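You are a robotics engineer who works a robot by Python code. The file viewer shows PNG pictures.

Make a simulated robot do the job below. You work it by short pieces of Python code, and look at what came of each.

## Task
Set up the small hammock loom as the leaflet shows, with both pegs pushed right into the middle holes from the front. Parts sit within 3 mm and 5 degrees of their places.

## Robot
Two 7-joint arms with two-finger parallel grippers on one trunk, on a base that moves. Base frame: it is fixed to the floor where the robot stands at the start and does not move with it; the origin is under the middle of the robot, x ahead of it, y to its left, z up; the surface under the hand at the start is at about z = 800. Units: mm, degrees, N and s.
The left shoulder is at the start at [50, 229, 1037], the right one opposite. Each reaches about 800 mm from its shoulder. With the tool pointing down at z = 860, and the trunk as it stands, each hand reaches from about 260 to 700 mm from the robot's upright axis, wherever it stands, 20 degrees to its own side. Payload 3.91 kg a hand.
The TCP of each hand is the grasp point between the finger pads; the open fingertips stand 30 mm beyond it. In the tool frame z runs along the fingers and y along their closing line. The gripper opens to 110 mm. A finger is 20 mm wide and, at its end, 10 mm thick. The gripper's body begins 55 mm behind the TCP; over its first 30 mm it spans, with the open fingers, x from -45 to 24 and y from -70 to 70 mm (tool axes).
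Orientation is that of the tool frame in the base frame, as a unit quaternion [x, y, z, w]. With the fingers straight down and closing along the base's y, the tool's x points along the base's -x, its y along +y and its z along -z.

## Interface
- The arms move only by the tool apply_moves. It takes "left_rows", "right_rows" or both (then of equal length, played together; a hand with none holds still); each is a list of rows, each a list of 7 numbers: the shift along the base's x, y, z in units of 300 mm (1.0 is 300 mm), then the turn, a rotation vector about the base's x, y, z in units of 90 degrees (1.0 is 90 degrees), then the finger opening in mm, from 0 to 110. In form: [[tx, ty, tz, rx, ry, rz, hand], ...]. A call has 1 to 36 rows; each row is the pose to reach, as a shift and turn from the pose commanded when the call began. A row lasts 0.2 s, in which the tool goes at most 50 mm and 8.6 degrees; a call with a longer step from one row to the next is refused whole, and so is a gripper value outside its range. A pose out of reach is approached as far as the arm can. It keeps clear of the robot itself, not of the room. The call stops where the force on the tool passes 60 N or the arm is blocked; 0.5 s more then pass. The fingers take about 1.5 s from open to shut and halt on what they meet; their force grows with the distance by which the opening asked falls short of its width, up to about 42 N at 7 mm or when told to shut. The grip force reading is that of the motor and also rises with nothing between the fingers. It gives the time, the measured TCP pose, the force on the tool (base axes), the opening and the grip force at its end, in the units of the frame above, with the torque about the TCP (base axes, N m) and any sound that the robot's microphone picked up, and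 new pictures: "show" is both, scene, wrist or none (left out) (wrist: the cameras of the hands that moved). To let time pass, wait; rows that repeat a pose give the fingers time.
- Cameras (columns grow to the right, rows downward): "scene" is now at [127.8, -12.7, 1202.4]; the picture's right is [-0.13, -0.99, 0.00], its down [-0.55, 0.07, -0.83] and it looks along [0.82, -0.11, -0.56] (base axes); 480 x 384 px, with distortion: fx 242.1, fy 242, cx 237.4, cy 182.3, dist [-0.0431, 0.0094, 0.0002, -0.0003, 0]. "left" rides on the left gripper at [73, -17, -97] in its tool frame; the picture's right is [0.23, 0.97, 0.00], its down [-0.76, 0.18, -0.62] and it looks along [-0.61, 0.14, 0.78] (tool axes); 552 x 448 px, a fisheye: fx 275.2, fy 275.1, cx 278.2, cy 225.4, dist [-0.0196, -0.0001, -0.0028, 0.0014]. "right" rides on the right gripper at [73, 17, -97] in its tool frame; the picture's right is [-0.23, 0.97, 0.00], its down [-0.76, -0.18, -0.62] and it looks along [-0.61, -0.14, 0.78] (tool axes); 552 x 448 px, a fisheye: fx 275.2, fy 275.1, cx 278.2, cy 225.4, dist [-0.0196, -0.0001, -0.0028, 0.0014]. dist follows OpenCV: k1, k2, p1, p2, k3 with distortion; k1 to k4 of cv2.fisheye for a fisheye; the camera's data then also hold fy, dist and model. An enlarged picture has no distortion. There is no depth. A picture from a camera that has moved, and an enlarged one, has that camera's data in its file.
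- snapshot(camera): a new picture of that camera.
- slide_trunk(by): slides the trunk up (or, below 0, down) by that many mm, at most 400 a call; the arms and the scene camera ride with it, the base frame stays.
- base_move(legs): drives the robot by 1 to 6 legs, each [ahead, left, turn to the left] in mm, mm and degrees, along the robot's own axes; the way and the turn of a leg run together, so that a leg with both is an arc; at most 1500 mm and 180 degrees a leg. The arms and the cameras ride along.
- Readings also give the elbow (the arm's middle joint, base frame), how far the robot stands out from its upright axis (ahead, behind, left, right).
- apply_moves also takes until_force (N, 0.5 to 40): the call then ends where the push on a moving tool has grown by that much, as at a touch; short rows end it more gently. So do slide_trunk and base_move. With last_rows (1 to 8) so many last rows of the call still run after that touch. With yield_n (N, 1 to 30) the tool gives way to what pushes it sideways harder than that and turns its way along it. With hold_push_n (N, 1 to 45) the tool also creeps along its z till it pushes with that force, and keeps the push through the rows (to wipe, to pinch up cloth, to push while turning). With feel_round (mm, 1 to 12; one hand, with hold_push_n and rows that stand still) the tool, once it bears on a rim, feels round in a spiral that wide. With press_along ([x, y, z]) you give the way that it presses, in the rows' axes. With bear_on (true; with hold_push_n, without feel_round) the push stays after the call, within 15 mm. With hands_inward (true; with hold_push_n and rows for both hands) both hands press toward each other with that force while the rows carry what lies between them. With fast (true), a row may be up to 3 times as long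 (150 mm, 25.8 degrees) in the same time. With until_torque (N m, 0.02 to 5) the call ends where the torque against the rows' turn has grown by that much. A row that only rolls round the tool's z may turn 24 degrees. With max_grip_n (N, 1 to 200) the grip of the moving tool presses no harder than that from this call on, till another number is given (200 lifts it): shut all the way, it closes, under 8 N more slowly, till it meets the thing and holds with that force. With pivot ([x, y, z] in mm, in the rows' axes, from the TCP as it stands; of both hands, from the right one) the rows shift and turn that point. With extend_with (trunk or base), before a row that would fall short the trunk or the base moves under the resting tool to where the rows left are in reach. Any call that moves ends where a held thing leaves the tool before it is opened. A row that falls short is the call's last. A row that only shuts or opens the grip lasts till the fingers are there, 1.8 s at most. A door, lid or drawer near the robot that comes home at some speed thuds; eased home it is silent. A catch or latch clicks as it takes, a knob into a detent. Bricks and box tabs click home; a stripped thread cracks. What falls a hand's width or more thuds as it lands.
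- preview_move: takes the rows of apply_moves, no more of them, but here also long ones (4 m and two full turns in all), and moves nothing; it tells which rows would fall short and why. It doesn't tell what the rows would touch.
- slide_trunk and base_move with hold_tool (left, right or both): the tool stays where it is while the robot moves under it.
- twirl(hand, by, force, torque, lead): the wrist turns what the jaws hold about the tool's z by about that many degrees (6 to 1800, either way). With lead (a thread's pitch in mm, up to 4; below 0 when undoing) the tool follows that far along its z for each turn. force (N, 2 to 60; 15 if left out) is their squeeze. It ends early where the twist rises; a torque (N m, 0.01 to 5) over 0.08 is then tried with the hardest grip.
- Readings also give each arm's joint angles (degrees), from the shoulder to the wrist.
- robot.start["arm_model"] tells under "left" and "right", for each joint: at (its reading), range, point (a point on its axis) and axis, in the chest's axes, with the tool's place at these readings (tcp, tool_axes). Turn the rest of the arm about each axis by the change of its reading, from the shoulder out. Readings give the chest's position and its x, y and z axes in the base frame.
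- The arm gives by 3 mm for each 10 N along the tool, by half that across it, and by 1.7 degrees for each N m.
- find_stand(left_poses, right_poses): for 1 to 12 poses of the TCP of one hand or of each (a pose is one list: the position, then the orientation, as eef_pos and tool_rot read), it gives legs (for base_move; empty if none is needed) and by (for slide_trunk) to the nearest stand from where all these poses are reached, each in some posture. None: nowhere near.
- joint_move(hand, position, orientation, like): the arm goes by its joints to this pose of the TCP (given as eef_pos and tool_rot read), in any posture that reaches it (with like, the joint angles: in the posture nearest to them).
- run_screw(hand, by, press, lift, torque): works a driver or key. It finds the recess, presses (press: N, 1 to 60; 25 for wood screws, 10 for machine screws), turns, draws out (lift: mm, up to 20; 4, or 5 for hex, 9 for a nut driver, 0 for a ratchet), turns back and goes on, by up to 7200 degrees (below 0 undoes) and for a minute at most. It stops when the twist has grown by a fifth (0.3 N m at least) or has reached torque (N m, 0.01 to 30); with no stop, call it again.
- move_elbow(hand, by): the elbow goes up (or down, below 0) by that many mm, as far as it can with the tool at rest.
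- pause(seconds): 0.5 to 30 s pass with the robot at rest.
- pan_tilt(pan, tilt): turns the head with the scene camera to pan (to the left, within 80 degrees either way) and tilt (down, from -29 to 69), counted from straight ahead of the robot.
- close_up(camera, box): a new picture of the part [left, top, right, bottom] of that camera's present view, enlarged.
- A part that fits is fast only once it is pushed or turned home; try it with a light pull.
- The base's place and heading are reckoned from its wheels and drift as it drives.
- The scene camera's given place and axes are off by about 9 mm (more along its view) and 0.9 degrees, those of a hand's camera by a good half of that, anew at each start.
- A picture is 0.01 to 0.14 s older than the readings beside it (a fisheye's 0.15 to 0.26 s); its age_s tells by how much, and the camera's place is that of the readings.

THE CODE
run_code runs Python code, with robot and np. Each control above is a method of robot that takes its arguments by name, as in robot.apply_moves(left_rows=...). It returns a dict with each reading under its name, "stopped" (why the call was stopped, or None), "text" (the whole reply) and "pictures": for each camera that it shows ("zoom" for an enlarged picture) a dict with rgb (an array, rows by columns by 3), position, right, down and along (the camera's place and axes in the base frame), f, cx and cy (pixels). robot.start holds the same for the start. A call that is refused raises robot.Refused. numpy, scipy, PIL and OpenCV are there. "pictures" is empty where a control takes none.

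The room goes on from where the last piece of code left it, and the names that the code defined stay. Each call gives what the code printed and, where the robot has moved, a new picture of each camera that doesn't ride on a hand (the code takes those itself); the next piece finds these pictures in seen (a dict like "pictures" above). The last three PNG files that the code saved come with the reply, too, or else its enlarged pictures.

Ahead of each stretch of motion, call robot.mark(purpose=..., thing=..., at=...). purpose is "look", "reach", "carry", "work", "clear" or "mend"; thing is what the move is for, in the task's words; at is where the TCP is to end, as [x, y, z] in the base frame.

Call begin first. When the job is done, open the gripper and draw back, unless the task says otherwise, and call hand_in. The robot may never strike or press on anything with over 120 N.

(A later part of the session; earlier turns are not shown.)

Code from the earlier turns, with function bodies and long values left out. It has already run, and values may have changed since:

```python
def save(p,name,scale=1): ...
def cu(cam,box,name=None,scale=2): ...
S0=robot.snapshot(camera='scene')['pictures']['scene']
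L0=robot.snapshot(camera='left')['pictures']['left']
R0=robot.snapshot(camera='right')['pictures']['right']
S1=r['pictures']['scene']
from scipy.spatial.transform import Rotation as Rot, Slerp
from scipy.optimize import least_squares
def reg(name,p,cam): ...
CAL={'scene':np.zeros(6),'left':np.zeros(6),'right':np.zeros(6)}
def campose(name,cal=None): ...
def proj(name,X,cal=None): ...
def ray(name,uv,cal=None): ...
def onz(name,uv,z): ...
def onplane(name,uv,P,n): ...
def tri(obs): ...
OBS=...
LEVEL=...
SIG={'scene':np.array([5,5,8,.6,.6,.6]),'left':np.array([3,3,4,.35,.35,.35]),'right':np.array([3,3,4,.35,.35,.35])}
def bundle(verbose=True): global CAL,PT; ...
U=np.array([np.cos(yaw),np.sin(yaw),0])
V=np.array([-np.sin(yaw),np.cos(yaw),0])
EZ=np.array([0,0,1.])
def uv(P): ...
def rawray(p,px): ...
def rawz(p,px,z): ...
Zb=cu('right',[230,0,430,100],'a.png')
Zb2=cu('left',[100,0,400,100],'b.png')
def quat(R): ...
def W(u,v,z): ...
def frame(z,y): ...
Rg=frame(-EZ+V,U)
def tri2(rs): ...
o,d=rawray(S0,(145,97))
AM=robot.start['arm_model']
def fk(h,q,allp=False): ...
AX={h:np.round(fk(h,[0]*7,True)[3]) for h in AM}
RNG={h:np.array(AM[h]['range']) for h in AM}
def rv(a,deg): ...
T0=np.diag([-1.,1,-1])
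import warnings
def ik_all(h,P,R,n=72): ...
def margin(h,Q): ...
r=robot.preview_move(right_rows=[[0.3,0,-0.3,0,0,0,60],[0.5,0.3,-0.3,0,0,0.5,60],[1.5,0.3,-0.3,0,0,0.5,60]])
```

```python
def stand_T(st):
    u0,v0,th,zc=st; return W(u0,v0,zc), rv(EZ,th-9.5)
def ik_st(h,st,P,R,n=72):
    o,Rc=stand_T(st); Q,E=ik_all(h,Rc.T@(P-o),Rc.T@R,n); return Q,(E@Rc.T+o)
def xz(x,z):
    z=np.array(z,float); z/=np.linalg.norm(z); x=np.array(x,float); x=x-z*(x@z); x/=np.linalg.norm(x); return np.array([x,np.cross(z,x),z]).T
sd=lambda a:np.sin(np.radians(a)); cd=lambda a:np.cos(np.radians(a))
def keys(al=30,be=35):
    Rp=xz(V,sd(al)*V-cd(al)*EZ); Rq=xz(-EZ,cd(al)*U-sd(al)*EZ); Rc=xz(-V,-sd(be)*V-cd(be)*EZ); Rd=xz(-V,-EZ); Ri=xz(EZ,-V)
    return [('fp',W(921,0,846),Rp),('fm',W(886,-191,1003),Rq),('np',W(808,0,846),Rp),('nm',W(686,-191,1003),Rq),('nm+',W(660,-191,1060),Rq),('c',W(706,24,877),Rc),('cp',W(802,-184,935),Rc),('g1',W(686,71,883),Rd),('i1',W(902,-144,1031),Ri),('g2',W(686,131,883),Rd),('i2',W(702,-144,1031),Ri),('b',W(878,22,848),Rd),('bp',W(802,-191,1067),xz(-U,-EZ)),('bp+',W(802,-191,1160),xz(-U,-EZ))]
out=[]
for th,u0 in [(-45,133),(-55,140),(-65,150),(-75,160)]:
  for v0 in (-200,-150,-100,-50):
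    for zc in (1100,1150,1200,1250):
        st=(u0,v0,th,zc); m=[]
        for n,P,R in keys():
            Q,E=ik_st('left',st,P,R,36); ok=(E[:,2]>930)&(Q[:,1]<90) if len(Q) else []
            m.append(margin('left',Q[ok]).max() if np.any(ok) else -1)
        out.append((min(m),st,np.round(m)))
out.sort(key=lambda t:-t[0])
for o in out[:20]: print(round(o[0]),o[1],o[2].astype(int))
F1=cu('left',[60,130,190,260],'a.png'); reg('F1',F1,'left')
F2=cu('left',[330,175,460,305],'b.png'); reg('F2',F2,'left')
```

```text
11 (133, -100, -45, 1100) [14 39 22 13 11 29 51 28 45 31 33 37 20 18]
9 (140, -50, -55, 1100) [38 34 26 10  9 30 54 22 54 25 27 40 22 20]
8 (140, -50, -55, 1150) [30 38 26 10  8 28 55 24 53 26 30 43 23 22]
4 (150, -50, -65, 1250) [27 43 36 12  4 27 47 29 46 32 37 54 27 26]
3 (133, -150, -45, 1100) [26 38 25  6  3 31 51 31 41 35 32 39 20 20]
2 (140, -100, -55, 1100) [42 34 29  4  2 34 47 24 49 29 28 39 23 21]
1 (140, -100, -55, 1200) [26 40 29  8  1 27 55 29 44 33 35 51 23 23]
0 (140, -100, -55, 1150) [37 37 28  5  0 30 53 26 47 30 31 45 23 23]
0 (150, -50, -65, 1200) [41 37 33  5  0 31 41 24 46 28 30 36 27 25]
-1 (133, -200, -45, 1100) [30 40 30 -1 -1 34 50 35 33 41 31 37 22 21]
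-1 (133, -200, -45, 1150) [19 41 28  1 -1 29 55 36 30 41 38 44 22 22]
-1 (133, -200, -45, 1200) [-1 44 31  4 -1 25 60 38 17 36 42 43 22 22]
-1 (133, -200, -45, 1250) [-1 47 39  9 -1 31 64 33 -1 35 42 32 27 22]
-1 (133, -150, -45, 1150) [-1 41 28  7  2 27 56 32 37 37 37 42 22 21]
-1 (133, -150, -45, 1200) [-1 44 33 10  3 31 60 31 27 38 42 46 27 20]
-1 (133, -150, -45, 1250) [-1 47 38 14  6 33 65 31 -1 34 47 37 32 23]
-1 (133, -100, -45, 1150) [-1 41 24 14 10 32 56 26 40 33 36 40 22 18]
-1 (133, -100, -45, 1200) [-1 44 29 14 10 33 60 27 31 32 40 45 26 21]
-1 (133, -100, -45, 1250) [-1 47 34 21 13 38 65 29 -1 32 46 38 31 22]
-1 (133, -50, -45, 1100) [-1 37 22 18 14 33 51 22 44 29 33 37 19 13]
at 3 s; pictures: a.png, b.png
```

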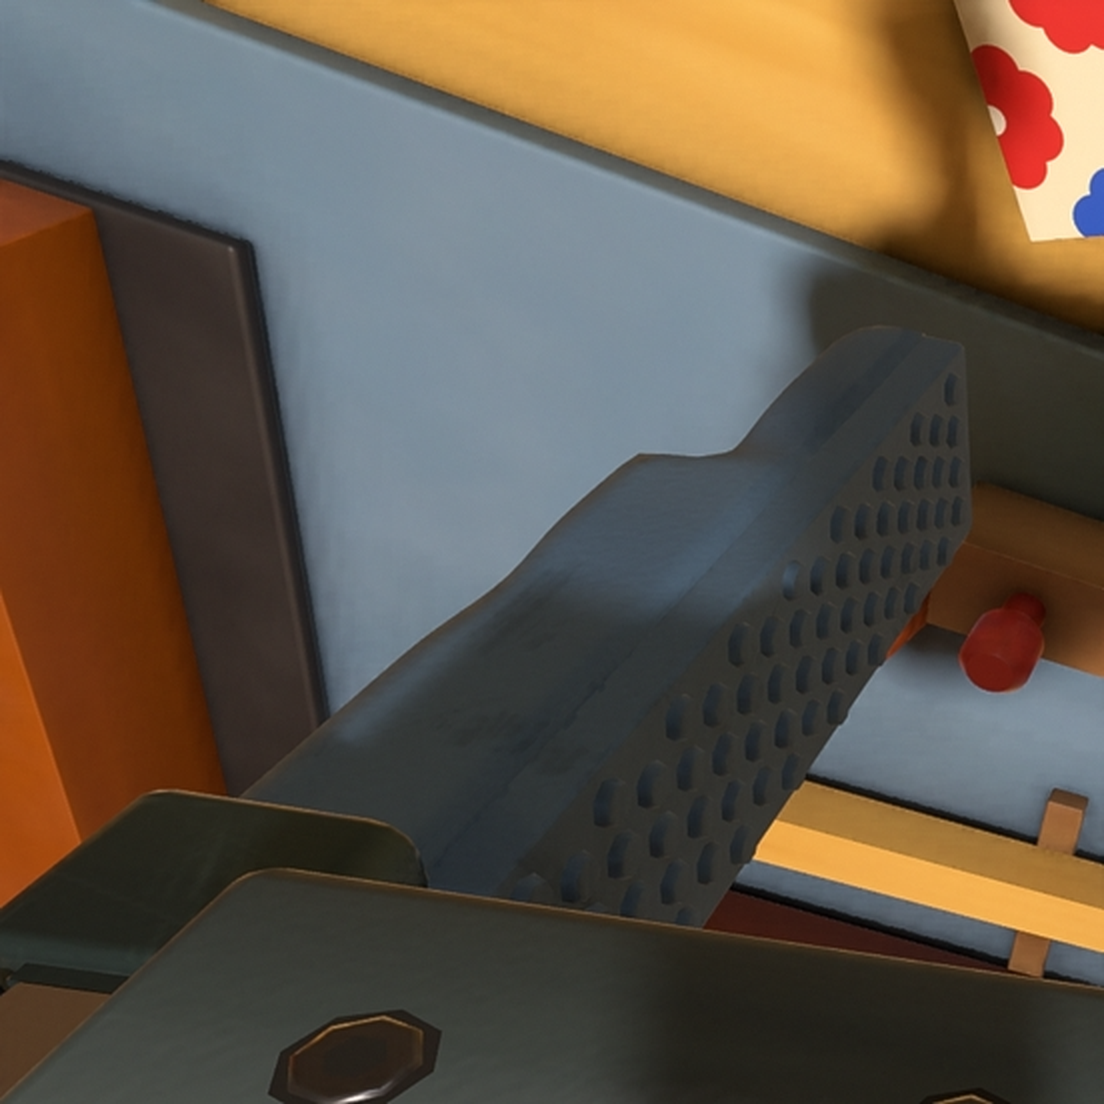

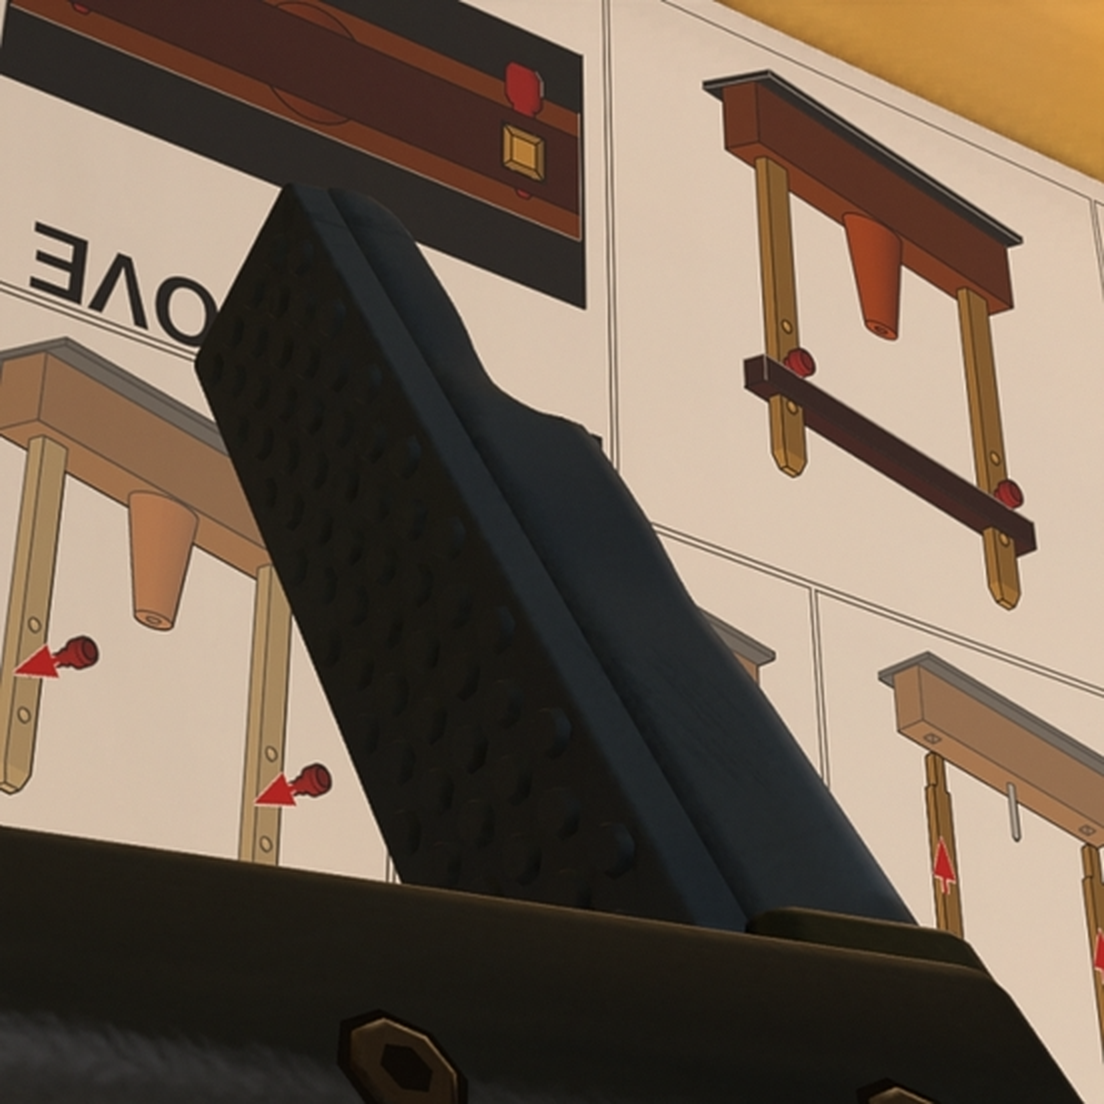

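```python
P0=np.array(robot.start['left_eef_pos']); R0t=Rot.from_quat(robot.start['left_tool_rot']).as_matrix()
for im,p,y in [('F1',(965,345),-55),('F1',(972,525),-55),('F1',(500,895),-55),('F1',(705,925),-55),('F2',(289,182),55),('F2',(195,362),55),('F2',(398,882),55),('F2',(700,925),55)]:
    print(im,p,(onplane(im,p,P0+R0t[:,1]*y,R0t[:,1])-P0)@R0t)
for im,p in [('F1',(850,335)),('F1',(735,452)),('F1',(638,455)),('F2',(405,222)),('F2',(495,385)),('F2',(590,430))]:
    print(im,p,(onplane(im,p,P0+R0t[:,0]*9,R0t[:,0])-P0)@R0t)
LEAF=np.array([W(495+150*s,v,812+258*s) for s in np.linspace(0,1,16) for v in np.linspace(224,630,21)])
POSTN=np.array([W(702,-191,z) for z in np.linspace(870,1108,13)]); POSTF=POSTN+200*U
def segd(A,B,X):
    d=B-A; t=np.clip((X-A)@d/(d@d),0,1); return np.linalg.norm(X-A-np.outer(t,d),axis=1).min()
def clear(st,P,R,E,X):
    o,Rc=stand_T(st); S=o+Rc@np.array([50,229,0.]); Wp=P-190*R[:,2]
    return min(segd(S,E,X),segd(E,Wp,X))
for st in [(140,-50,-55,1150),(140,-90,-55,1200)]:
    print(st, uv(stand_T(st)[0]+stand_T(st)[1]@np.array([50,229,0.])))
    for n,P,R in keys(40):
        Q,E=ik_st('left',st,P,R,24); ok=Q[:,1]<200; Q=Q[ok];E=E[ok]
        print(n,'wrist',uv(P-190*R[:,2]).round())
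        idx=np.argsort(E[:,2])
        for i in idx:
            if margin('left',Q[i])>10 and Q[i,1]<95: print('   ',Q[i].round().astype(int),uv(E[i]).round().astype(int),round(clear(st,P,R,E[i],LEAF)),round(clear(st,P,R,E[i],POSTN)))
    break
```

```text
36 324
    [-34  36  57 111  82 -91 124] [446 255 944] 36 324
    [-47  43  56 111  90 -79 125] [453 291 995] 28 324
    [-47  43  56 111 -90  79 -55] [453 291 995] 28 324
    [ 99  22 116 111 -79 -94  12] [ 624 -114 1183] 116 133
    [110  27 120 111 -88 -82  11] [ 631  -78 1233] 116 182
    [122  34 123 111 -96 -69  11] [ 632  -30 1274] 116 233
    [ 135   40  124  111 -106  -57   14] [ 627   25 1302] 115 277
    [ 149   47  123  111 -118  -45   20] [ 615   85 1315] 109 309
    [ 149   47  123  111   62   45 -160] [ 615   85 1315] 109 309
cp wrist [ 802.  -75. 1091.]
    [  24   36   23   89 -125  103  -46] [579  53 934] 171 150
    [  24   36   23   89   55 -103  134] [579  53 934] 171 150
    [  20   46   15   89 -114   93  -40] [594  97 958] 128 153
    [ 20  46  15  89  66 -93 140] [594  97 958] 128 153
    [  17   56    6   89 -104   83  -37] [608 133 993] 92 153
    [ 17  56   6  89  76 -83 143] [608 133 993] 92 153
    [ 17  67  -5  89  87 -73 145] [ 620  158 1036] 66 153
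    [ 17  67  -5  89 -93  73 -35] [ 620  158 1036] 66 153
    [ 25  77 -23  89  97 -62 144] [ 630  172 1086] 56 153
    [ 25  77 -23  89 -83  62 -36] [ 630  172 1086] 56 153
    [ 74  84 -82  89 -70  52 -39] [ 637  172 1137] 85 153
    [ 74  84 -82  89 110 -52 141] [ 637  172 1137] 85 153
    [ 91  -2 102  89 -62 -97  57] [ 541 -210 1153] 338 59
    [  91   -2  102   89  118   97 -123] [ 541 -210 1153] 338 59
    [101   1 113  89 -73 -87  53] [ 551 -196 1202] 338 71
    [ 101    1  113   89  107   87 -127] [ 551 -196 1202] 338 71
    [110   6 124  89 -83 -77  51] [ 563 -171 1246] 338 90
    [ 110    6  124   89   97   77 -129] [ 563 -171 1246] 338 90
    [ 118   12  133   89   86   66 -129] [ 577 -135 1281] 335 109
    [118  12 133  89 -94 -66  51] [ 577 -135 1281] 335 109
g1 wrist [ 686.   71. 1073.]
    [  62   -1   88  120  -66 -105   29] [ 527 -175 1004] 158 156
    [  62   -1   88  120  114  105 -151] [ 527 -175 1004] 158 156
    [ -50   51   55  120 -111  100  -38] [ 488  293 1026] 57 263
    [ -50   51   55  120   69 -100  142] [ 488  293 1026] 57 263
    [  75    0   96  120  106   92 -155] [ 543 -193 1066] 158 139
    [ 75   0  96 120 -74 -92  25] [ 543 -193 1066] 158 139
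    [ 87   2 104 120 -81 -80  22] [ 558 -195 1130] 158 128
    [  87    2  104  120   99   80 -158] [ 558 -195 1130] 158 128
    [  99    6  111  120   93   67 -160] [ 571 -180 1193] 158 138
    [ 99   6 111 120 -87 -67  20] [ 571 -180 1193] 158 138
    [ 111   11  117  120   85   53 -159] [ 582 -148 1251] 158 166
    [111  11 117 120 -95 -53  21] [ 582 -148 1251] 158 166
    [ 123   17  122  120 -104  -40   24] [ 589 -102 1298] 158 201
    [ 123   17  122  120   76   40 -156] [ 589 -102 1298] 158 201
    [ 134   24  126  120   62   28 -148] [ 592  -46 1333] 158 232
    [ 134   24  126  120 -118  -28   32] [ 592  -46 1333] 158 232
    [ 146   32  128  120   34   18 -125] [ 590   17 1353] 158 254
    [ 146   32  128  120 -146  -18   55] [ 590   17 1353] 158 254
    [158  40 129 120 -17  16 -80] [ 585   83 1356] 157 263
i1 wrist [ 902.   46. 1031.]
    [ 37  38  47  55  85 -93 106] [608  30 969] 193 226
    [ 37  38  47  55 -95  93 -74] [608  30 969] 193 226
    [ 31  43  37  55 -82  86 -74] [608  63 970] 162 248
    [ 31  43  37  55  98 -86 106] [608  63 970] 162 248
    [  43   33   56   55   72 -100  104] [610  -1 976] 221 202
    [  43   33   56   55 -108  100  -76] [610  -1 976] 221 202
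    [ 26  48  28  55 -68  79 -76] [610  94 979] 131 266
    [ 26  48  28  55 112 -79 104] [610  94 979] 131 266
    [ 21  55  18  55 -54  73 -80] [613 121 995] 103 280
    [ 21  55  18  55 126 -73 100] [613 121 995] 103 280
    [ 19  62   6  55 -39  68 -85] [ 618  144 1018] 80 289
    [ 19  62   6  55 141 -68  95] [ 618  144 1018] 80 289
    [ 19  68  -7  55 -23  64 -91] [ 624  159 1046] 66 295
    [ 25  75 -26  55  -7  63 -99] [ 630  167 1077] 59 298
    [  47   80  -61   55   10   63 -107] [ 637  166 1108] 70 298
    [  88   80 -115   55   27   65 -115] [ 644  157 1139] 96 297
    [  88   80 -115   55 -153  -65   65] [ 644  157 1139] 96 297
g2 wrist [ 686.  131. 1073.]
    [ 70  10  96 118 -71 -97  17] [ 579 -148 1043] 102 131
    [ 82  12 102 118 -79 -84  14] [ 595 -154 1106] 102 113
    [ 95  15 107 118 -86 -72  12] [ 607 -143 1169] 102 123
    [107  19 111 118 -93 -59  12] [ 613 -116 1229] 102 166
    [ 120   24  115  118 -102  -46   14] [ 614  -75 1280] 102 217
    [ 133   30  117  118 -114  -33   21] [ 609  -23 1319] 102 263
    [ 133   30  117  118   66   33 -159] [ 609  -23 1319] 102 263
    [ 146   36  118  118 -136  -23   37] [ 598   36 1345] 102 298
    [ 146   36  118  118   44   23 -143] [ 598   36 1345] 102 298
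i2 wrist [ 702.   46. 1031.]
    [ 11  11  56 114  89 -93 129] [458  29 857] 186 237
    [ 11  11  56 114 -91  93 -51] [458  29 857] 186 237
    [  1  19  50 114 -83  81 -51] [458  93 861] 143 237
    [  1  19  50 114  97 -81 129] [458  93 861] 143 237
    [ -9  27  46 114 -74  68 -54] [464 153 882] 94 237
    [ -9  27  46 114 106 -68 126] [464 153 882] 94 237
    [-20  36  43 114 116 -56 121] [475 206 916] 64 237
    [-20  36  43 114 -64  56 -59] [475 206 916] 64 237
    [-30  45  41 114 -51  45 -68] [490 248 962] 50 237
    [-30  45  41 114 129 -45 112] [490 248 962] 50 237
    [-43  54  43 114 -32  37 -83] [ 509  276 1016] 45 237
    [-43  54  43 114 148 -37  97] [ 509  276 1016] 45 237
    [ 135   34  137  114  -85 -100   13] [ 616   -6 1314] 190 222
b wrist [ 878.   22. 1038.]
    [  52   22   68   66  -41 -104   70] [596 -65 982] 269 152
    [  52   22   68   66  139  104 -110] [596 -65 982] 269 152
    [  14   58   13   66 -131  100  -63] [606 145 998] 79 267
    [  14   58   13   66   49 -100  117] [606 145 998] 79 267
    [  60   20   78   66  126   97 -115] [ 601  -91 1011] 279 131
    [ 60  20  78  66 -54 -97  65] [ 601  -91 1011] 279 131
    [  12   66    3   66 -118   93  -58] [ 614  166 1030] 60 271
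    [ 12  66   3  66  62 -93 122] [ 614  166 1030] 60 271
    [ 68  19  87  66 -67 -90  61] [ 607 -109 1045] 285 115
    [  68   19   87   66  113   90 -119] [ 607 -109 1045] 285 115
    [  13   74  -12   66 -105   86  -55] [ 622  177 1066] 50 273
    [ 13  74 -12  66  75 -86 125] [ 622  177 1066] 50 273
    [  77   19   97   66  100   82 -122] [ 615 -117 1082] 288 106
    [ 77  19  97  66 -80 -82  58] [ 615 -117 1082] 288 106
    [ 29  81 -40  66  87 -78 126] [ 630  179 1104] 58 274
    [ 29  81 -40  66 -93  78 -54] [ 630  179 1104] 58 274
    [  85   21  107   66   88   74 -122] [ 623 -115 1120] 288 104
    [ 85  21 107  66 -92 -74  58] [ 623 -115 1120] 288 104
    [  88   83 -111   66  100  -69  126] [ 638  171 1141] 89 274
    [  88   83 -111   66  -80   69  -54] [ 638  171 1141] 89 274
    [  93   24  117   66   75   66 -121] [ 631 -104 1156] 286 115
    [  93   24  117   66 -105  -66   59] [ 631 -104 1156] 286 115
    [ 101   28  126   66   61   58 -117] [ 639  -83 1188] 281 139
    [ 101   28  126   66 -119  -58   63] [ 639  -83 1188] 281 139
    [ 108   34  135   66 -135  -52   69] [ 646  -54 1213] 273 168
    [ 108   34  135   66   45   52 -111] [ 646  -54 1213] 273 168
bp wrist [ 802. -191. 1257.]
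    [ 108   63  -96   73  -85  101 -114] [ 662   68 1196] 200 162
    [ 108   63  -96   73   95 -101   66] [ 662   68 1196] 200 162
    [ 102   -9   87   73 -100  -98  -10] [ 506 -224 1213] 343 133
    [ 125   60 -124   73  -73   92 -116] [ 653   69 1238] 225 170
    [ 125   60 -124   73  107  -92   64] [ 653   69 1238] 225 170
    [ 110   -8  101   73 -112  -89   -8] [ 502 -213 1255] 343 148
    [ 119   -6  114   73 -124  -81   -4] [ 504 -193 1293] 343 160
    [ 127   -1  126   73 -137  -74    3] [ 510 -165 1325] 343 168
bp+ wrist [ 802. -191. 1350.]
    [ 133   53 -125   63  111 -102   60] [ 639   51 1279] 261 237
    [ 133   53 -125   63  -69  102 -120] [ 639   51 1279] 261 237
    [ 118   -5   97   63 -117  -99   -3] [ 507 -190 1294] 343 219
    [ 126   -4  110   63 -129  -92    1] [ 503 -170 1325] 343 233
    [ 132    0  123   63 -142  -87    7] [ 505 -144 1351] 343 243
at 3 s; pictures: none, as the robot has not moved
```

```python
def keys(al=45,be=35):
    Rp=xz(V,sd(al)*V-cd(al)*EZ); Rq=xz(-EZ,cd(al)*U-sd(al)*EZ); Rc=xz(-V,-sd(be)*V-cd(be)*EZ); Rd=xz(-V,-EZ); Ri=xz(EZ,-V)
    return [('fp',W(921,39,844),Rp,1100),('fm',W(888,-191,964),Rq,1100),('np',W(808,39,844),Rp,1220),('nm+',W(688,-191,1010),Rq,1220),('nm',W(688,-191,964),Rq,1220),('c',W(706,24,877),Rc,1220),('cp',W(802,-184,935),Rc,1220),('g2',W(686,131,883),Rd,1150),('i1',W(902,-144,1031),Ri,1150),('i2',W(702,-144,1031),Ri,1150),('b',W(878,22,848),Rd,1150),('bp+',W(802,-191,1140),xz(-U,-EZ),1150)]
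for n,P,R,zc in keys():
    st=(140,-190,-50,zc)
    Q,E=ik_st('left',st,P,R,12); print(n,'wrist',uv(P-190*R[:,2]).round())
    for i in np.argsort(E[:,2]):
        if margin('left',Q[i])>4 and Q[i,5]>0: print('   ',Q[i].round().astype(int),uv(E[i]).round().astype(int),round(clear(st,P,R,E[i],LEAF)),round(clear(st,P,R,E[i],POSTN)))
for im,p,y in [('F1',(965,345),-55),('F1',(972,525),-55),('F1',(500,895),-55),('F1',(705,925),-55),('F2',(289,182),55),('F2',(195,362),55),('F2',(398,882),55),('F2',(700,925),55)]:
    print(im,p,(onplane(im,p,P0+R0t[:,1]*y,R0t[:,1])-P0)@R0t)
for im,p in [('F1',(850,335)),('F1',(735,452)),('F1',(638,455)),('F2',(405,222)),('F2',(495,385)),('F2',(590,430))]:
    print(im,p,(onplane(im,p,P0+R0t[:,0]*9,R0t[:,0])-P0)@R0t)
```

```text
fp wrist [921. -95. 978.]
    [ 45  42  25  40 142  99  87] [622 -77 954] 301 109
    [ 53  34  48  40 113  91  81] [ 622 -121  960] 338 77
    [63 29 71 40 85 80 79] [ 627 -157  987] 363 49
    [  48   61  -34   40 -158  102  107] [ 634   -8 1006] 234 155
    [74 27 94 40 56 70 82] [ 635 -174 1027] 374 35
    [  67   67  -80   40 -128   95  116] [ 644   -3 1049] 227 160
    [ 85  30 117  40  24  64  91] [ 644 -168 1070] 374 37
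    [  91   64 -130   40 -100   86  120] [ 652  -20 1090] 245 151
    [ 95  37 140  40  -9  62 103] [ 652 -141 1105] 359 57
fm wrist [ 754. -191. 1098.]
    [  23   53    6  101 -159   94 -137] [597   9 938] 216 42
    [ 58  -5  56 101 140  81 157] [ 515 -293  947] 409 20
    [  29   76  -19  101 -141   82 -117] [ 613   67 1036] 157 46
    [ 79 -13  79 101 126  64 141] [ 501 -346 1048] 409 27
    [ -34  102   25  101 -127   65 -100] [ 614   70 1150] 176 46
    [103 -13 104 101 116  44 126] [ 502 -343 1163] 409 27
    [ -23  124   -4  101 -116   45  -85] [ 600   17 1251] 278 42
    [123  -3 127 101 111  22 109] [ 518 -285 1260] 409 26
np wrist [808. -95. 978.]
    [ 17  22  42  71 138  99  87] [509 -75 955] 303 103
    [ 32  11  63  71 113  84  77] [ 514 -157  969] 355 72
    [48  7 85 71 90 67 73] [ 537 -220 1017] 369 43
    [ 65   9 108  71  63  50  78] [ 573 -248 1087] 370 23
    [  12   69  -32   71 -136   98  137] [ 593   72 1106] 165 141
    [ 80  17 129  71  25  38  96] [ 611 -234 1159] 370 18
    [  67   76 -110   71 -112   83  147] [ 629   43 1176] 210 141
nm+ wrist [ 554. -191. 1144.]
nm wrist [ 554. -191. 1098.]
    [  50   85  -79  137 -157   88  -68] [ 606   89 1195] 188 146
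    [ -44  117    4  137 -151   75  -42] [ 631    8 1310] 322 142
c wrist [ 706.  133. 1033.]
    [-35  34  60  91 -98  93 -83] [ 406  142 1012] 89 324
    [-58  46  53  91 -77  71 -83] [ 420  196 1100] 74 324
    [ 122  134 -127   91  -77   71  -83] [ 420  196 1100] 74 324
    [  95  121 -127   91  -51   52  -94] [ 464  206 1195] 71 324
    [  52  111 -110   91  -12   41 -120] [ 526  168 1271] 87 324
    [ -10  110  -72   91   33   45 -151] [ 590   93 1307] 106 313
cp wrist [ 802.  -75. 1091.]
    [   7   39   32   86 -117   97  -60] [533  16 991] 216 142
    [ -6  57  20  86 -95  77 -55] [ 552   88 1058] 155 152
    [-19  77   9  86 -72  57 -57] [ 578  116 1151] 151 153
    [  79    7  103   86  125  104 -136] [ 584 -272 1156] 338 25
    [-24  97  -8  86 -40  40 -73] [ 605   92 1244] 219 153
    [  98   15  122   86  102   85 -144] [ 610 -244 1249] 338 69
    [ -39  117  -16   86    9   34 -106] [ 625   22 1314] 290 150
    [ 114   28  138   86   81   64 -144] [ 629 -172 1316] 338 110
    [ -51  136  -28   86   53   45 -134] [ 634  -74 1340] 331 137
g2 wrist [ 686.  131. 1073.]
    [ -61   42   73  104 -110   98  -72] [ 397  205 1039] 78 322
    [ 119  138 -107  104 -110   98  -72] [ 397  205 1039] 78 322
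    [  87  132 -104  104  -92   74  -68] [ 412  223 1155] 78 322
    [ 51 128 -95 104 -72  51 -71] [ 457  189 1259] 90 322
    [ 13 128 -83 104 -37  31 -92] [ 519  112 1323] 101 322
    [ 158   47  105  104   25   28 -142] [ 583   13 1330] 102 287
    [ -22  133  -75  104   25   28 -142] [ 583   13 1330] 102 287
i1 wrist [ 902.   46. 1031.]
    [ 40  45  54  44 -99 107 -80] [616 -39 999] 251 170
    [ 28  53  35  44 -71  96 -81] [ 605    9 1001] 213 210
    [ 19  63  15  44 -43  87 -87] [ 601   50 1028] 175 239
    [ 19  74 -13  44 -14  81 -97] [ 605   73 1071] 154 254
    [  56   82  -78   44   15   81 -108] [ 616   73 1119] 159 255
i2 wrist [ 702.   46. 1031.]
    [  2  21  66 107 -74 101 -52] [457 -15 867] 191 230
    [-21  32  58 107 -57  78 -62] [432  96 909] 152 237
    [-46  45  56 107 -33  61 -81] [433 176 999] 117 237
    [ 134  135 -124  107  -33   61  -81] [433 176 999] 117 237
    [ 101  122 -117  107    0   54 -109] [ 461  206 1113] 113 237
    [  53  116  -93  107   33   61 -136] [ 507  176 1220] 132 237
    [   2  121  -66  107   57   79 -155] [ 561   95 1292] 169 237
    [ 147   48  124  107   75  101 -165] [ 606  -16 1309] 190 219
    [ -33  132  -56  107   75  101 -165] [ 606  -16 1309] 190 219
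b wrist [ 878.   22. 1038.]
    [  11   58   27   58 -138  101  -81] [582  54 998] 171 231
    [  55   31   77   58  133   99 -123] [ 619 -128 1006] 295 96
    [   0   71   10   58 -111   88  -73] [ 586   93 1054] 138 249
    [  71   30   95   58  106   86 -130] [ 637 -156 1066] 302 67
    [ 11  85 -27  58 -85  74 -71] [ 599   99 1120] 140 252
    [  88   34  112   58   80   71 -131] [ 650 -150 1132] 302 67
    [-45 101   2  58 -57  60 -76] [ 617   71 1179] 184 242
    [ 103   41  129   58   51   58 -124] [ 654 -111 1188] 294 116
    [-51 115 -18  58 -23  50 -90] [ 635   16 1215] 235 214
bp+ wrist [ 802. -191. 1330.]
    [ -26  117   32   77  -67   99 -128] [ 607   32 1277] 285 220
    [117  -4  92  77  63  96 156] [ 523 -295 1291] 426 211
    [ -17  134    1   77  -44   83 -138] [ 569   -2 1353] 362 236
    [135   0 117  77  40  81 168] [ 507 -241 1363] 426 232
F1 (965, 345) [ 16.06 -55.    17.17]
F1 (972, 525) [ -1.3  -55.    17.21]
F1 (500, 895) [ 16.06 -55.   -49.75]
F1 (705, 925) [ -1.26 -55.   -34.56]
F2 (289, 182) [ 9.19 55.   31.88]
F2 (195, 362) [-10.58  55.    31.91]
F2 (398, 882) [-11.57  55.   -25.99]
F2 (700, 925) [  9.08  55.   -43.9 ]
F1 (850, 335) [  9.   -69.1   28.89]
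F1 (735, 452) [  9.   -68.82   4.98]
F1 (638, 455) [  9.   -74.47   1.87]
F2 (405, 222) [ 9.   65.1  29.28]
F2 (495, 385) [ 9.   63.83  5.75]
F2 (590, 430) [ 9.   70.08  2.03]
at 3 s; pictures: none, as the robot has not moved
```

```python
for st in [(140,-190,-50,1280),(60,-190,-50,1200),(60,-190,-50,1280),(140,-240,-30,1200),(140,-240,-30,1280),(140,-290,-15,1200)]:
  print(st, uv(stand_T(st)[0]+stand_T(st)[1]@np.array([50,229,0.])))
  for al in (45,):
    Rq=xz(-EZ,cd(al)*U-sd(al)*EZ)
    for P in (W(688,-191,1005),):
        Q,E=ik_st('left',st,P,Rq,24)
        for i in np.argsort(E[:,2]):
            if margin('left',Q[i])>1 and Q[i,5]<0 and -10<Q[i,1]<90 and Q[i,0]<60: print('   ',al,Q[i].round().astype(int),uv(E[i]).round().astype(int),round(clear(st,P,Rq,E[i],LEAF)))
F3=cu('right',[90,170,220,300],'a.png'); reg('F3',F3,'right')
F4=cu('right',[350,135,480,265],'b.png'); reg('F4',F4,'right')
```

```text
(140, -190, -50, 1280) [ 347.56  -81.1  1280.  ]
    45 [ -4  -6  24 135 -21 -85  18] [325 -94 970] 391
    45 [ -9   6  18 135 -16 -90  31] [360 -32 974] 324
    45 [-13  20  12 135 -10 -93  45] [402  23 992] 264
    45 [-15  33   7 135  -4 -95  59] [ 448   66 1025] 217
    45 [-17  47   2 135   3 -95  73] [ 494   96 1071] 183
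    45 [-16  60  -5 135   9 -94  87] [ 538  109 1125] 166
    45 [ -9  74 -18 135  15 -91 100] [ 577  105 1185] 179
    45 [ 45  84 -78 135  20 -87 114] [ 608   85 1246] 227
(60, -190, -50, 1200) [ 267.56  -81.1  1200.  ]
    45 [ 17   5  30 126 -18 -99   8] [ 364 -142  911] 401
    45 [  11   16   24  126   -9 -102   22] [389 -78 914] 334
    45 [ 25  -6  37 126 -26 -94  -4] [ 343 -205  925] 431
    45 [   6   29   19  126    1 -103   36] [417 -19 935] 275
    45 [   2   41   14  126   10 -102   49] [444  33 971] 228
    45 [ -2  54  10 126  19 -98  63] [ 470   72 1021] 198
    45 [ -6  67   6 126  27 -93  75] [ 492   97 1080] 187
    45 [ -9  80   1 126  33 -86  87] [ 509  106 1146] 195
(60, -190, -50, 1280) [ 267.56  -81.1  1280.  ]
    45 [  6   2  29 121 -15 -84  16] [ 317 -106  974] 405
    45 [  1  14  22 121  -9 -87  29] [344 -45 981] 345
    45 [ 13  -8  38 121 -21 -80   3] [ 298 -169  983] 431
    45 [ -4  26  16 121  -3 -88  42] [ 375    9 1003] 293
    45 [ -7  38  10 121   4 -88  55] [ 410   53 1039] 254
    45 [-10  51   4 121  11 -86  68] [ 445   84 1086] 229
    45 [-10  64  -4 121  17 -83  81] [ 478  100 1141] 218
    45 [ -2  77 -19 121  22 -79  94] [ 508  100 1201] 227
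(140, -240, -30, 1200) [ 297.8   -66.68 1200.  ]
    45 [  14    2    3  131  -18 -103   16] [ 387 -103  905] 356
    45 [  14   16   -3  131   -8 -106   30] [420 -42 915] 291
    45 [  16   29  -11  131    2 -107   44] [453  13 943] 234
    45 [  20   42  -20  131   11 -105   59] [485  58 986] 191
    45 [  29   54  -33  131   20 -101   72] [ 514   91 1042] 166
    45 [ 48  64 -56 131  28 -96  85] [ 537  107 1106] 161
(140, -240, -30, 1280) [ 297.8   -66.68 1280.  ]
    45 [  3   2   3 125 -17 -87  22] [333 -74 971] 371
    45 [  3  15  -4 125 -11 -90  35] [367 -16 981] 310
    45 [  5  28 -12 125  -4 -92  48] [ 405   34 1007] 258
    45 [  9  40 -22 125   3 -92  62] [ 446   73 1045] 220
    45 [ 19  52 -36 125   9 -90  75] [ 485   98 1095] 196
    45 [ 36  61 -58 125  16 -88  88] [ 521  108 1152] 189
(140, -290, -15, 1200) [ 247.57  -81.74 1200.  ]
    45 [ 20  -3  -4 122 -15 -98  11] [ 362 -131  915] 392
    45 [  21   10  -11  122   -6 -100   24] [386 -68 922] 328
    45 [  25   22  -20  122    4 -101   37] [411 -11 946] 273
    45 [ 31  34 -31 122  13 -99  51] [436  38 984] 231
    45 [ 41  44 -45 122  21 -95  64] [ 459   75 1035] 207
    45 [ 57  52 -64 122  29 -89  76] [ 479   97 1096] 201
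at 3 s; pictures: a.png, b.png
```

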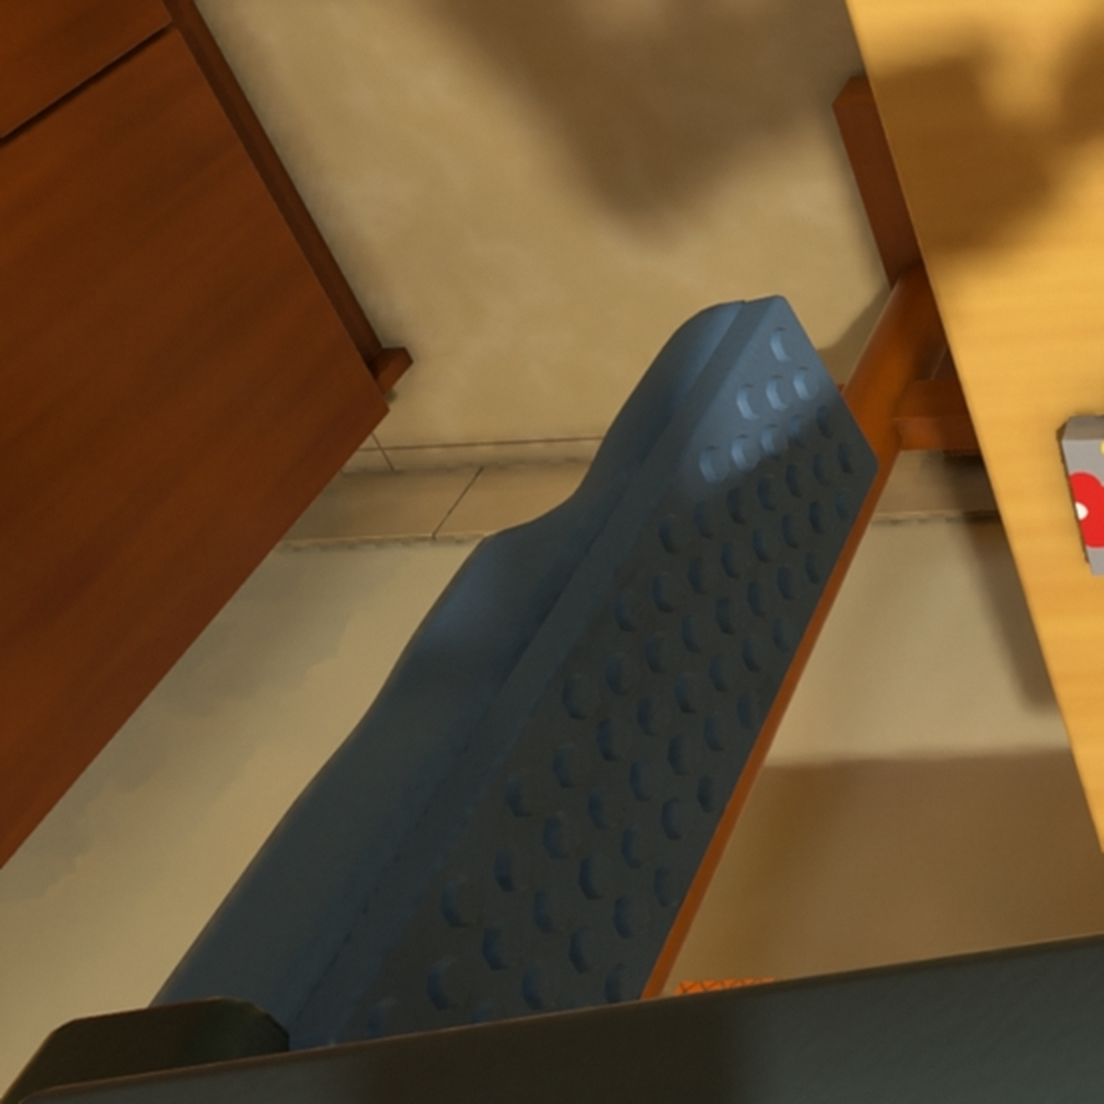

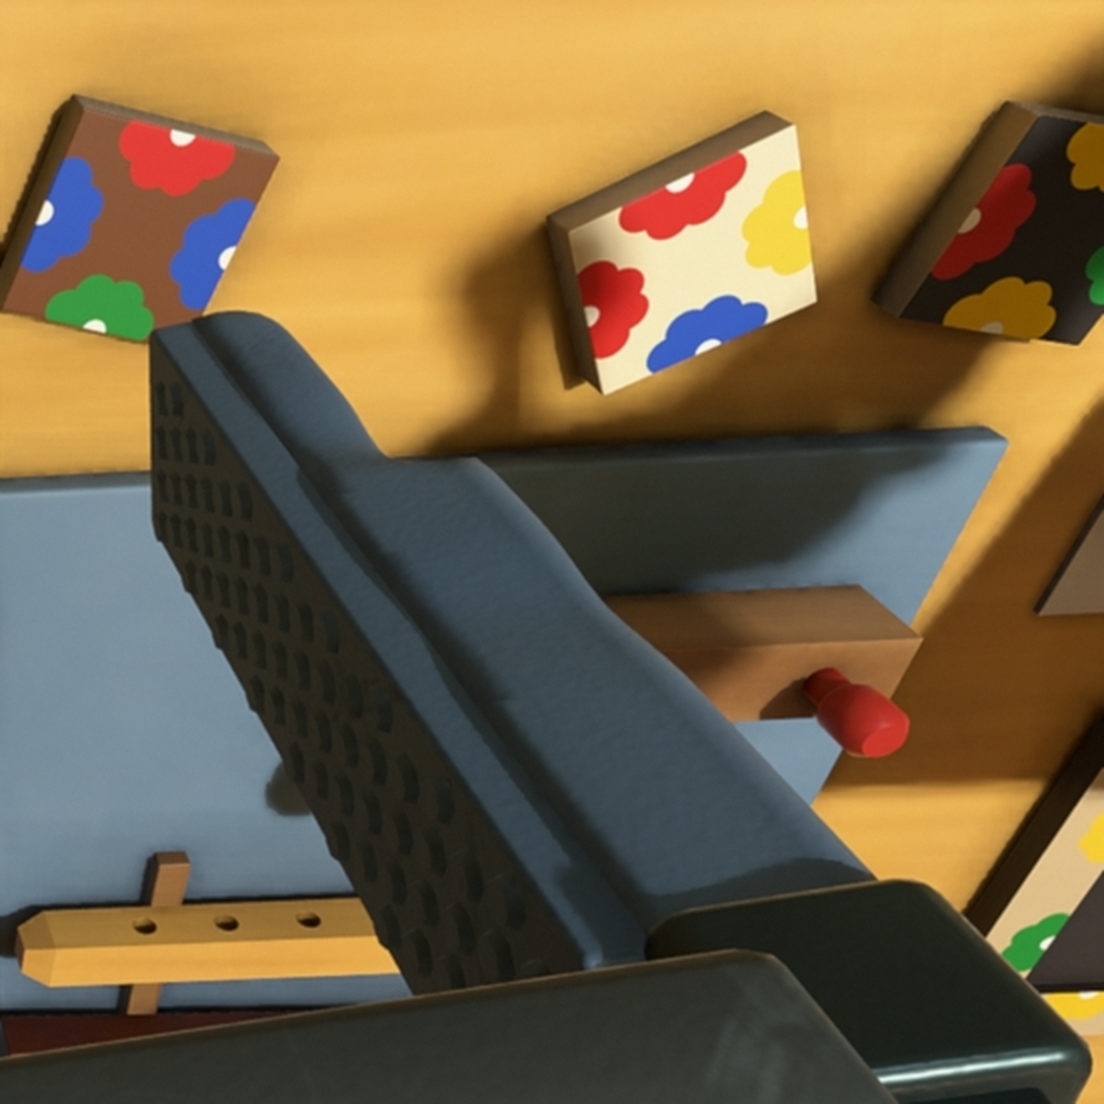

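```python
PR0=np.array(robot.start['right_eef_pos']); RR0=Rot.from_quat(robot.start['right_tool_rot']).as_matrix()
FING=[('F1',(965,345),1,-55,P0,R0t),('F1',(972,525),-1,-55,P0,R0t),('F2',(289,182),1,55,P0,R0t),('F2',(195,362),-1,55,P0,R0t),
      ('F3',(782,295),1,-55,PR0,RR0),('F3',(880,465),-1,-55,PR0,RR0),('F4',(149,333),1,55,PR0,RR0),('F4',(152,520),-1,55,PR0,RR0)]
OBS['ph_tnl']['F4']=(923,637); OBS['ph_bnl']['F4']=(860,586); OBS['pegL']['F4']=(884,741); OBS['h1']['F4']=(145,926); OBS['h2']['F4']=(226,923)
def bundle(verbose=True):
    global CAL,PT,FP
    names=list(OBS); cams=list(CAL)
    x0=np.r_[np.concatenate([CAL[c] for c in cams]),np.concatenate([tri(OBS[n]) for n in names]),10,0,30]
    def un(x): return {c:x[6*i:6*i+6] for i,c in enumerate(cams)},{n:x[6*len(cams)+3*i:][:3] for i,n in enumerate(names)}
    def res(x):
        cal,P=un(x); r=[cal[c]/SIG[c] for c in cams]; w,dy,t=x[-3:]
        r.append((x[-3:]-[10,0,30])/[.5,.4,.7])
        for n in names:
            for im,p in OBS[n].items(): r.append((proj(im,P[n],cal)-p)/1.5)
        for g in LEVEL:
            z=np.array([P[n][2] for n in g]); r.append((z-z.mean())/0.2)
        for im,p,s,y,Pt,Rt in FING: r.append((proj(im,Pt+Rt@np.array([s*w,y+np.sign(y)*dy,t]),cal)-p)/3)
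        return np.concatenate(r)
    s=least_squares(res,x0,loss='soft_l1'); CAL,PT=un(s.x); FP=s.x[-3:]
    print(CAL,FP,s.fun[-16:]*3)
    if verbose:
        for n in names: print(n,uv(PT[n]),np.array([np.linalg.norm(proj(im,PT[n])-p) for im,p in OBS[n].items()]))
bundle()
def arc(cur,tgt):
    th=np.radians(tgt[2]-cur[2]); d=rv(EZ,-cur[2])[:2,:2]@(np.array(tgt[:2])-cur[:2])
    if abs(th)<1e-4: return [float(d[0]),float(d[1]),0.]
    Vm=np.array([[np.sin(th),-(1-np.cos(th))],[1-np.cos(th),np.sin(th)]])/th
    a=np.linalg.solve(Vm,d); return [float(a[0]),float(a[1]),float(np.degrees(th))]
T=W(60,-190,0); leg=arc(np.array([1.8,-0.4,-0.3]),[T[0],T[1],-60]); print(leg)
robot.mark(purpose='reach',thing='far post',at=[float(x) for x in W(921,39,844)])
r=robot.base_move(legs=[leg]); print(r['text'])
r=robot.pan_tilt(pan=55,tilt=28); last=r
```

```text
{'scene': array([-7.37,  7.94,  4.05,  0.17,  0.09,  0.07]), 'left': array([ 3.64,  1.59,  3.35, -0.11,  0.2 ,  0.38]), 'right': array([ 4.19, -1.21,  0.97,  0.32, -0.54,  0.02])} [ 9.41  0.09 29.86] [ 0.38 -0.83  0.65 -0.02 -0.61  0.92  0.57  0.07  0.49  0.4  -0.91 -1.28 -0.1  -2.18  0.17  3.11]
TNL [ 675.59 -159.72  868.52] [0.51 0.66 0.77]
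TNR [ 675.73 -219.39  868.52] [1.27 1.69 1.07]
BNL [ 675.51 -159.95  817.45] [1.36 0.4  0.7 ]
BNR [ 675.43 -219.83  817.43] [1.06 0.35 0.43]
m1nl [ 697.38 -179.14  868.53] [0.68 0.55 0.78]
m1nr [ 697.31 -200.21  868.55] [1.33 0.56 0.38]
m1fl [ 709.98 -179.44  868.63] [0.21 0.63 1.32]
m1fr [ 709.88 -200.3   868.66] [0.77 0.96 2.29]
pintop [ 799.57 -188.19  920.02] [0.35 0.33]
p1s_tn [800.03 132.6  836.17] [0.32 0.74 5.29]
p1s_tf [820.67 132.89 836.24] [1.59 0.63 0.55]
p1s_bn [800.67 132.85 816.39] [0.66 0.75 0.56]
p1h_tn [800.1  -92.45 836.11] [0.32 1.91 0.28 3.3 ]
p1h_bn [799.82 -92.91 816.44] [1.24 1.49 1.07 3.11]
p1h_tf [820.17 -92.72 836.29] [1.86 0.98 1.02 1.25]
h1 [800.05 -57.42 826.62] [0.56 0.43 0.43 0.7 ]
h2 [800.12 -27.5  826.66] [0.62 0.15 0.65 0.46]
ph_tnl [673.34 158.57 841.06] [0.63 0.26 0.92 0.59]
ph_tfl [703.13 158.8  840.77] [0.15 0.39 1.02]
ph_bnl [673.81 158.88 809.57] [1.56 0.66 1.05 1.37]
ph_bnr [673.35  48.94 809.56] [1.51 1.15 2.49]
pegL [688.36 133.77 872.39] [0.7  0.15 0.28]
pegR [688.33  73.5  872.33] [0.88 0.51]
railL [778.78  99.17 816.36] [0.29 0.15]
railR1 [778.27 -41.12 816.32] [2.66 1.26]
railR2 [778.23 -52.56 816.34] [0.87 0.58]
[127.06326614676443, -164.53424469175815, -59.7]
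time_s: 6.1
left_eef_pos: [349.1, -613.9, 1083.9]
left_tool_rot: [0.503, 0.864, -0.001, 0.002]
left_wrist_force: [0.2, 0.7, 0.1]
left_moment: [-0.01, -0.03, 0.0]
left_width: 110.0
left_finger_force: 0.1
left_joint angles: [112.1, 12.4, -81.1, 59.4, -77.4, 112.2, -128.7]
left_elbow: [433.2, -349.3, 1156.9]
right_eef_pos: [-52.8, -698.0, 1155.5]
right_tool_rot: [0.504, 0.864, 0.001, 0.001]
right_wrist_force: [0.0, 0.1, 0.6]
right_moment: [0.02, 0.01, -0.04]
right_width: 110.1
right_finger_force: 0.0
right_joint angles: [-16.3, 137.4, 39.3, 86.2, -44.6, 103.9, -154.4]
right_elbow: [-281.0, -523.5, 1259.7]
trunk travel left (down, up): [-257.0, 246.0]
robot x, y, heading: [30.5, -195.7, -60.5]
stands out: [569.0, 295.0, 344.0, 503.0]
chest position: [26.6, -195.2, 1037.6]
chest axes: [[0.4926, -0.8702, 0.0], [0.8702, 0.4926, 0.0002], [-0.0002, -0.0001, 1.0]]
head pan, tilt: [-19.9, 68.7]
at 8 s; pictures: scene
```

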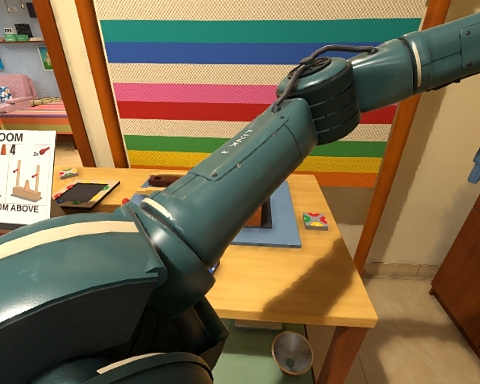

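```python
S3=seen['scene']; print(uv(S3['position']),S3['along'])
C1=cu('scene',[230,160,400,335],'a.png'); reg('C1',C1,'scene')
L1=robot.snapshot(camera='left')['pictures']['left']; save(L1,'l.png',2)
print(uv(onz('LZ2',(22,25),809.5)),uv(onz('A3',(726,212),809.5)),uv(onz('Zb',(400,910),801)),uv(onz('LZ2',(233,864),801)))
```

```text
[ 180.74 -204.57 1212.6 ] [ 0.88 -0.09 -0.47]
[ 621.59 -314.04  809.5 ] [ 947.86 -315.77  809.5 ] [ 449.53 -178.55  801.  ] [1023.22 -421.71  801.  ]
at 8 s; pictures: a.png, l.png
```

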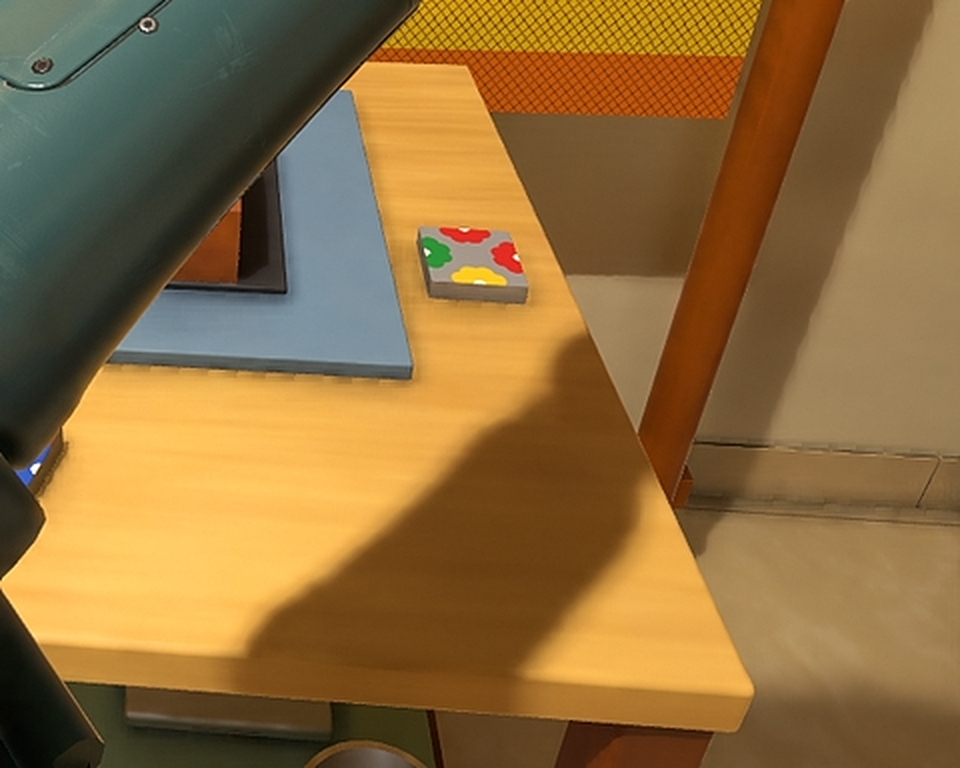

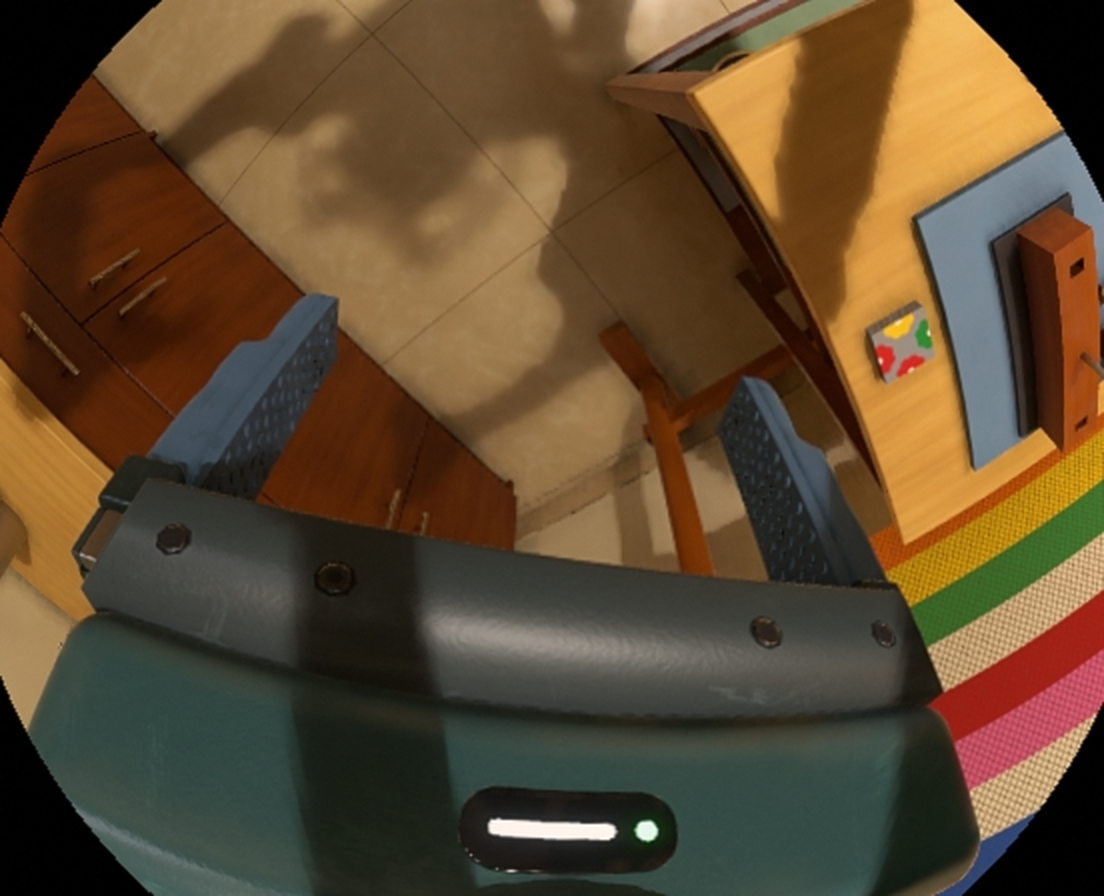

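```python
print(uv(onz('C1',(412,367),809.5)),uv(onz('C1',(353,91),809.5)),uv(onz('C1',(752,690),801)),uv(onz('C1',(241,210),868.5)))
L1z=cu('left',[490,85,552,235],'a.png'); reg('L1z',L1z,'left')
print(uv(rawz(L1,(458,110),809.5)),uv(rawz(L1,(488,234),809.5)),uv(rawz(L1,(346,46),801)),uv(rawz(L1,(304,41),0)))
print(uv(np.array(last['chest position'])),last['robot x, y, heading'])
```

```text
[ 619.04 -317.83  809.5 ] [ 947.48 -323.92  809.5 ] [ 449.86 -425.23  801.  ] [ 678.23 -223.09  868.5 ]
[ 610.79 -322.25  809.5 ] [ 934.1  -321.99  809.5 ] [ 441.89 -432.5   801.  ] [ 445.8 -418.4    0. ]
[  58.57 -188.21 1037.6 ] [30.4, -195.8, -60.5]
at 8 s; pictures: a.png
```

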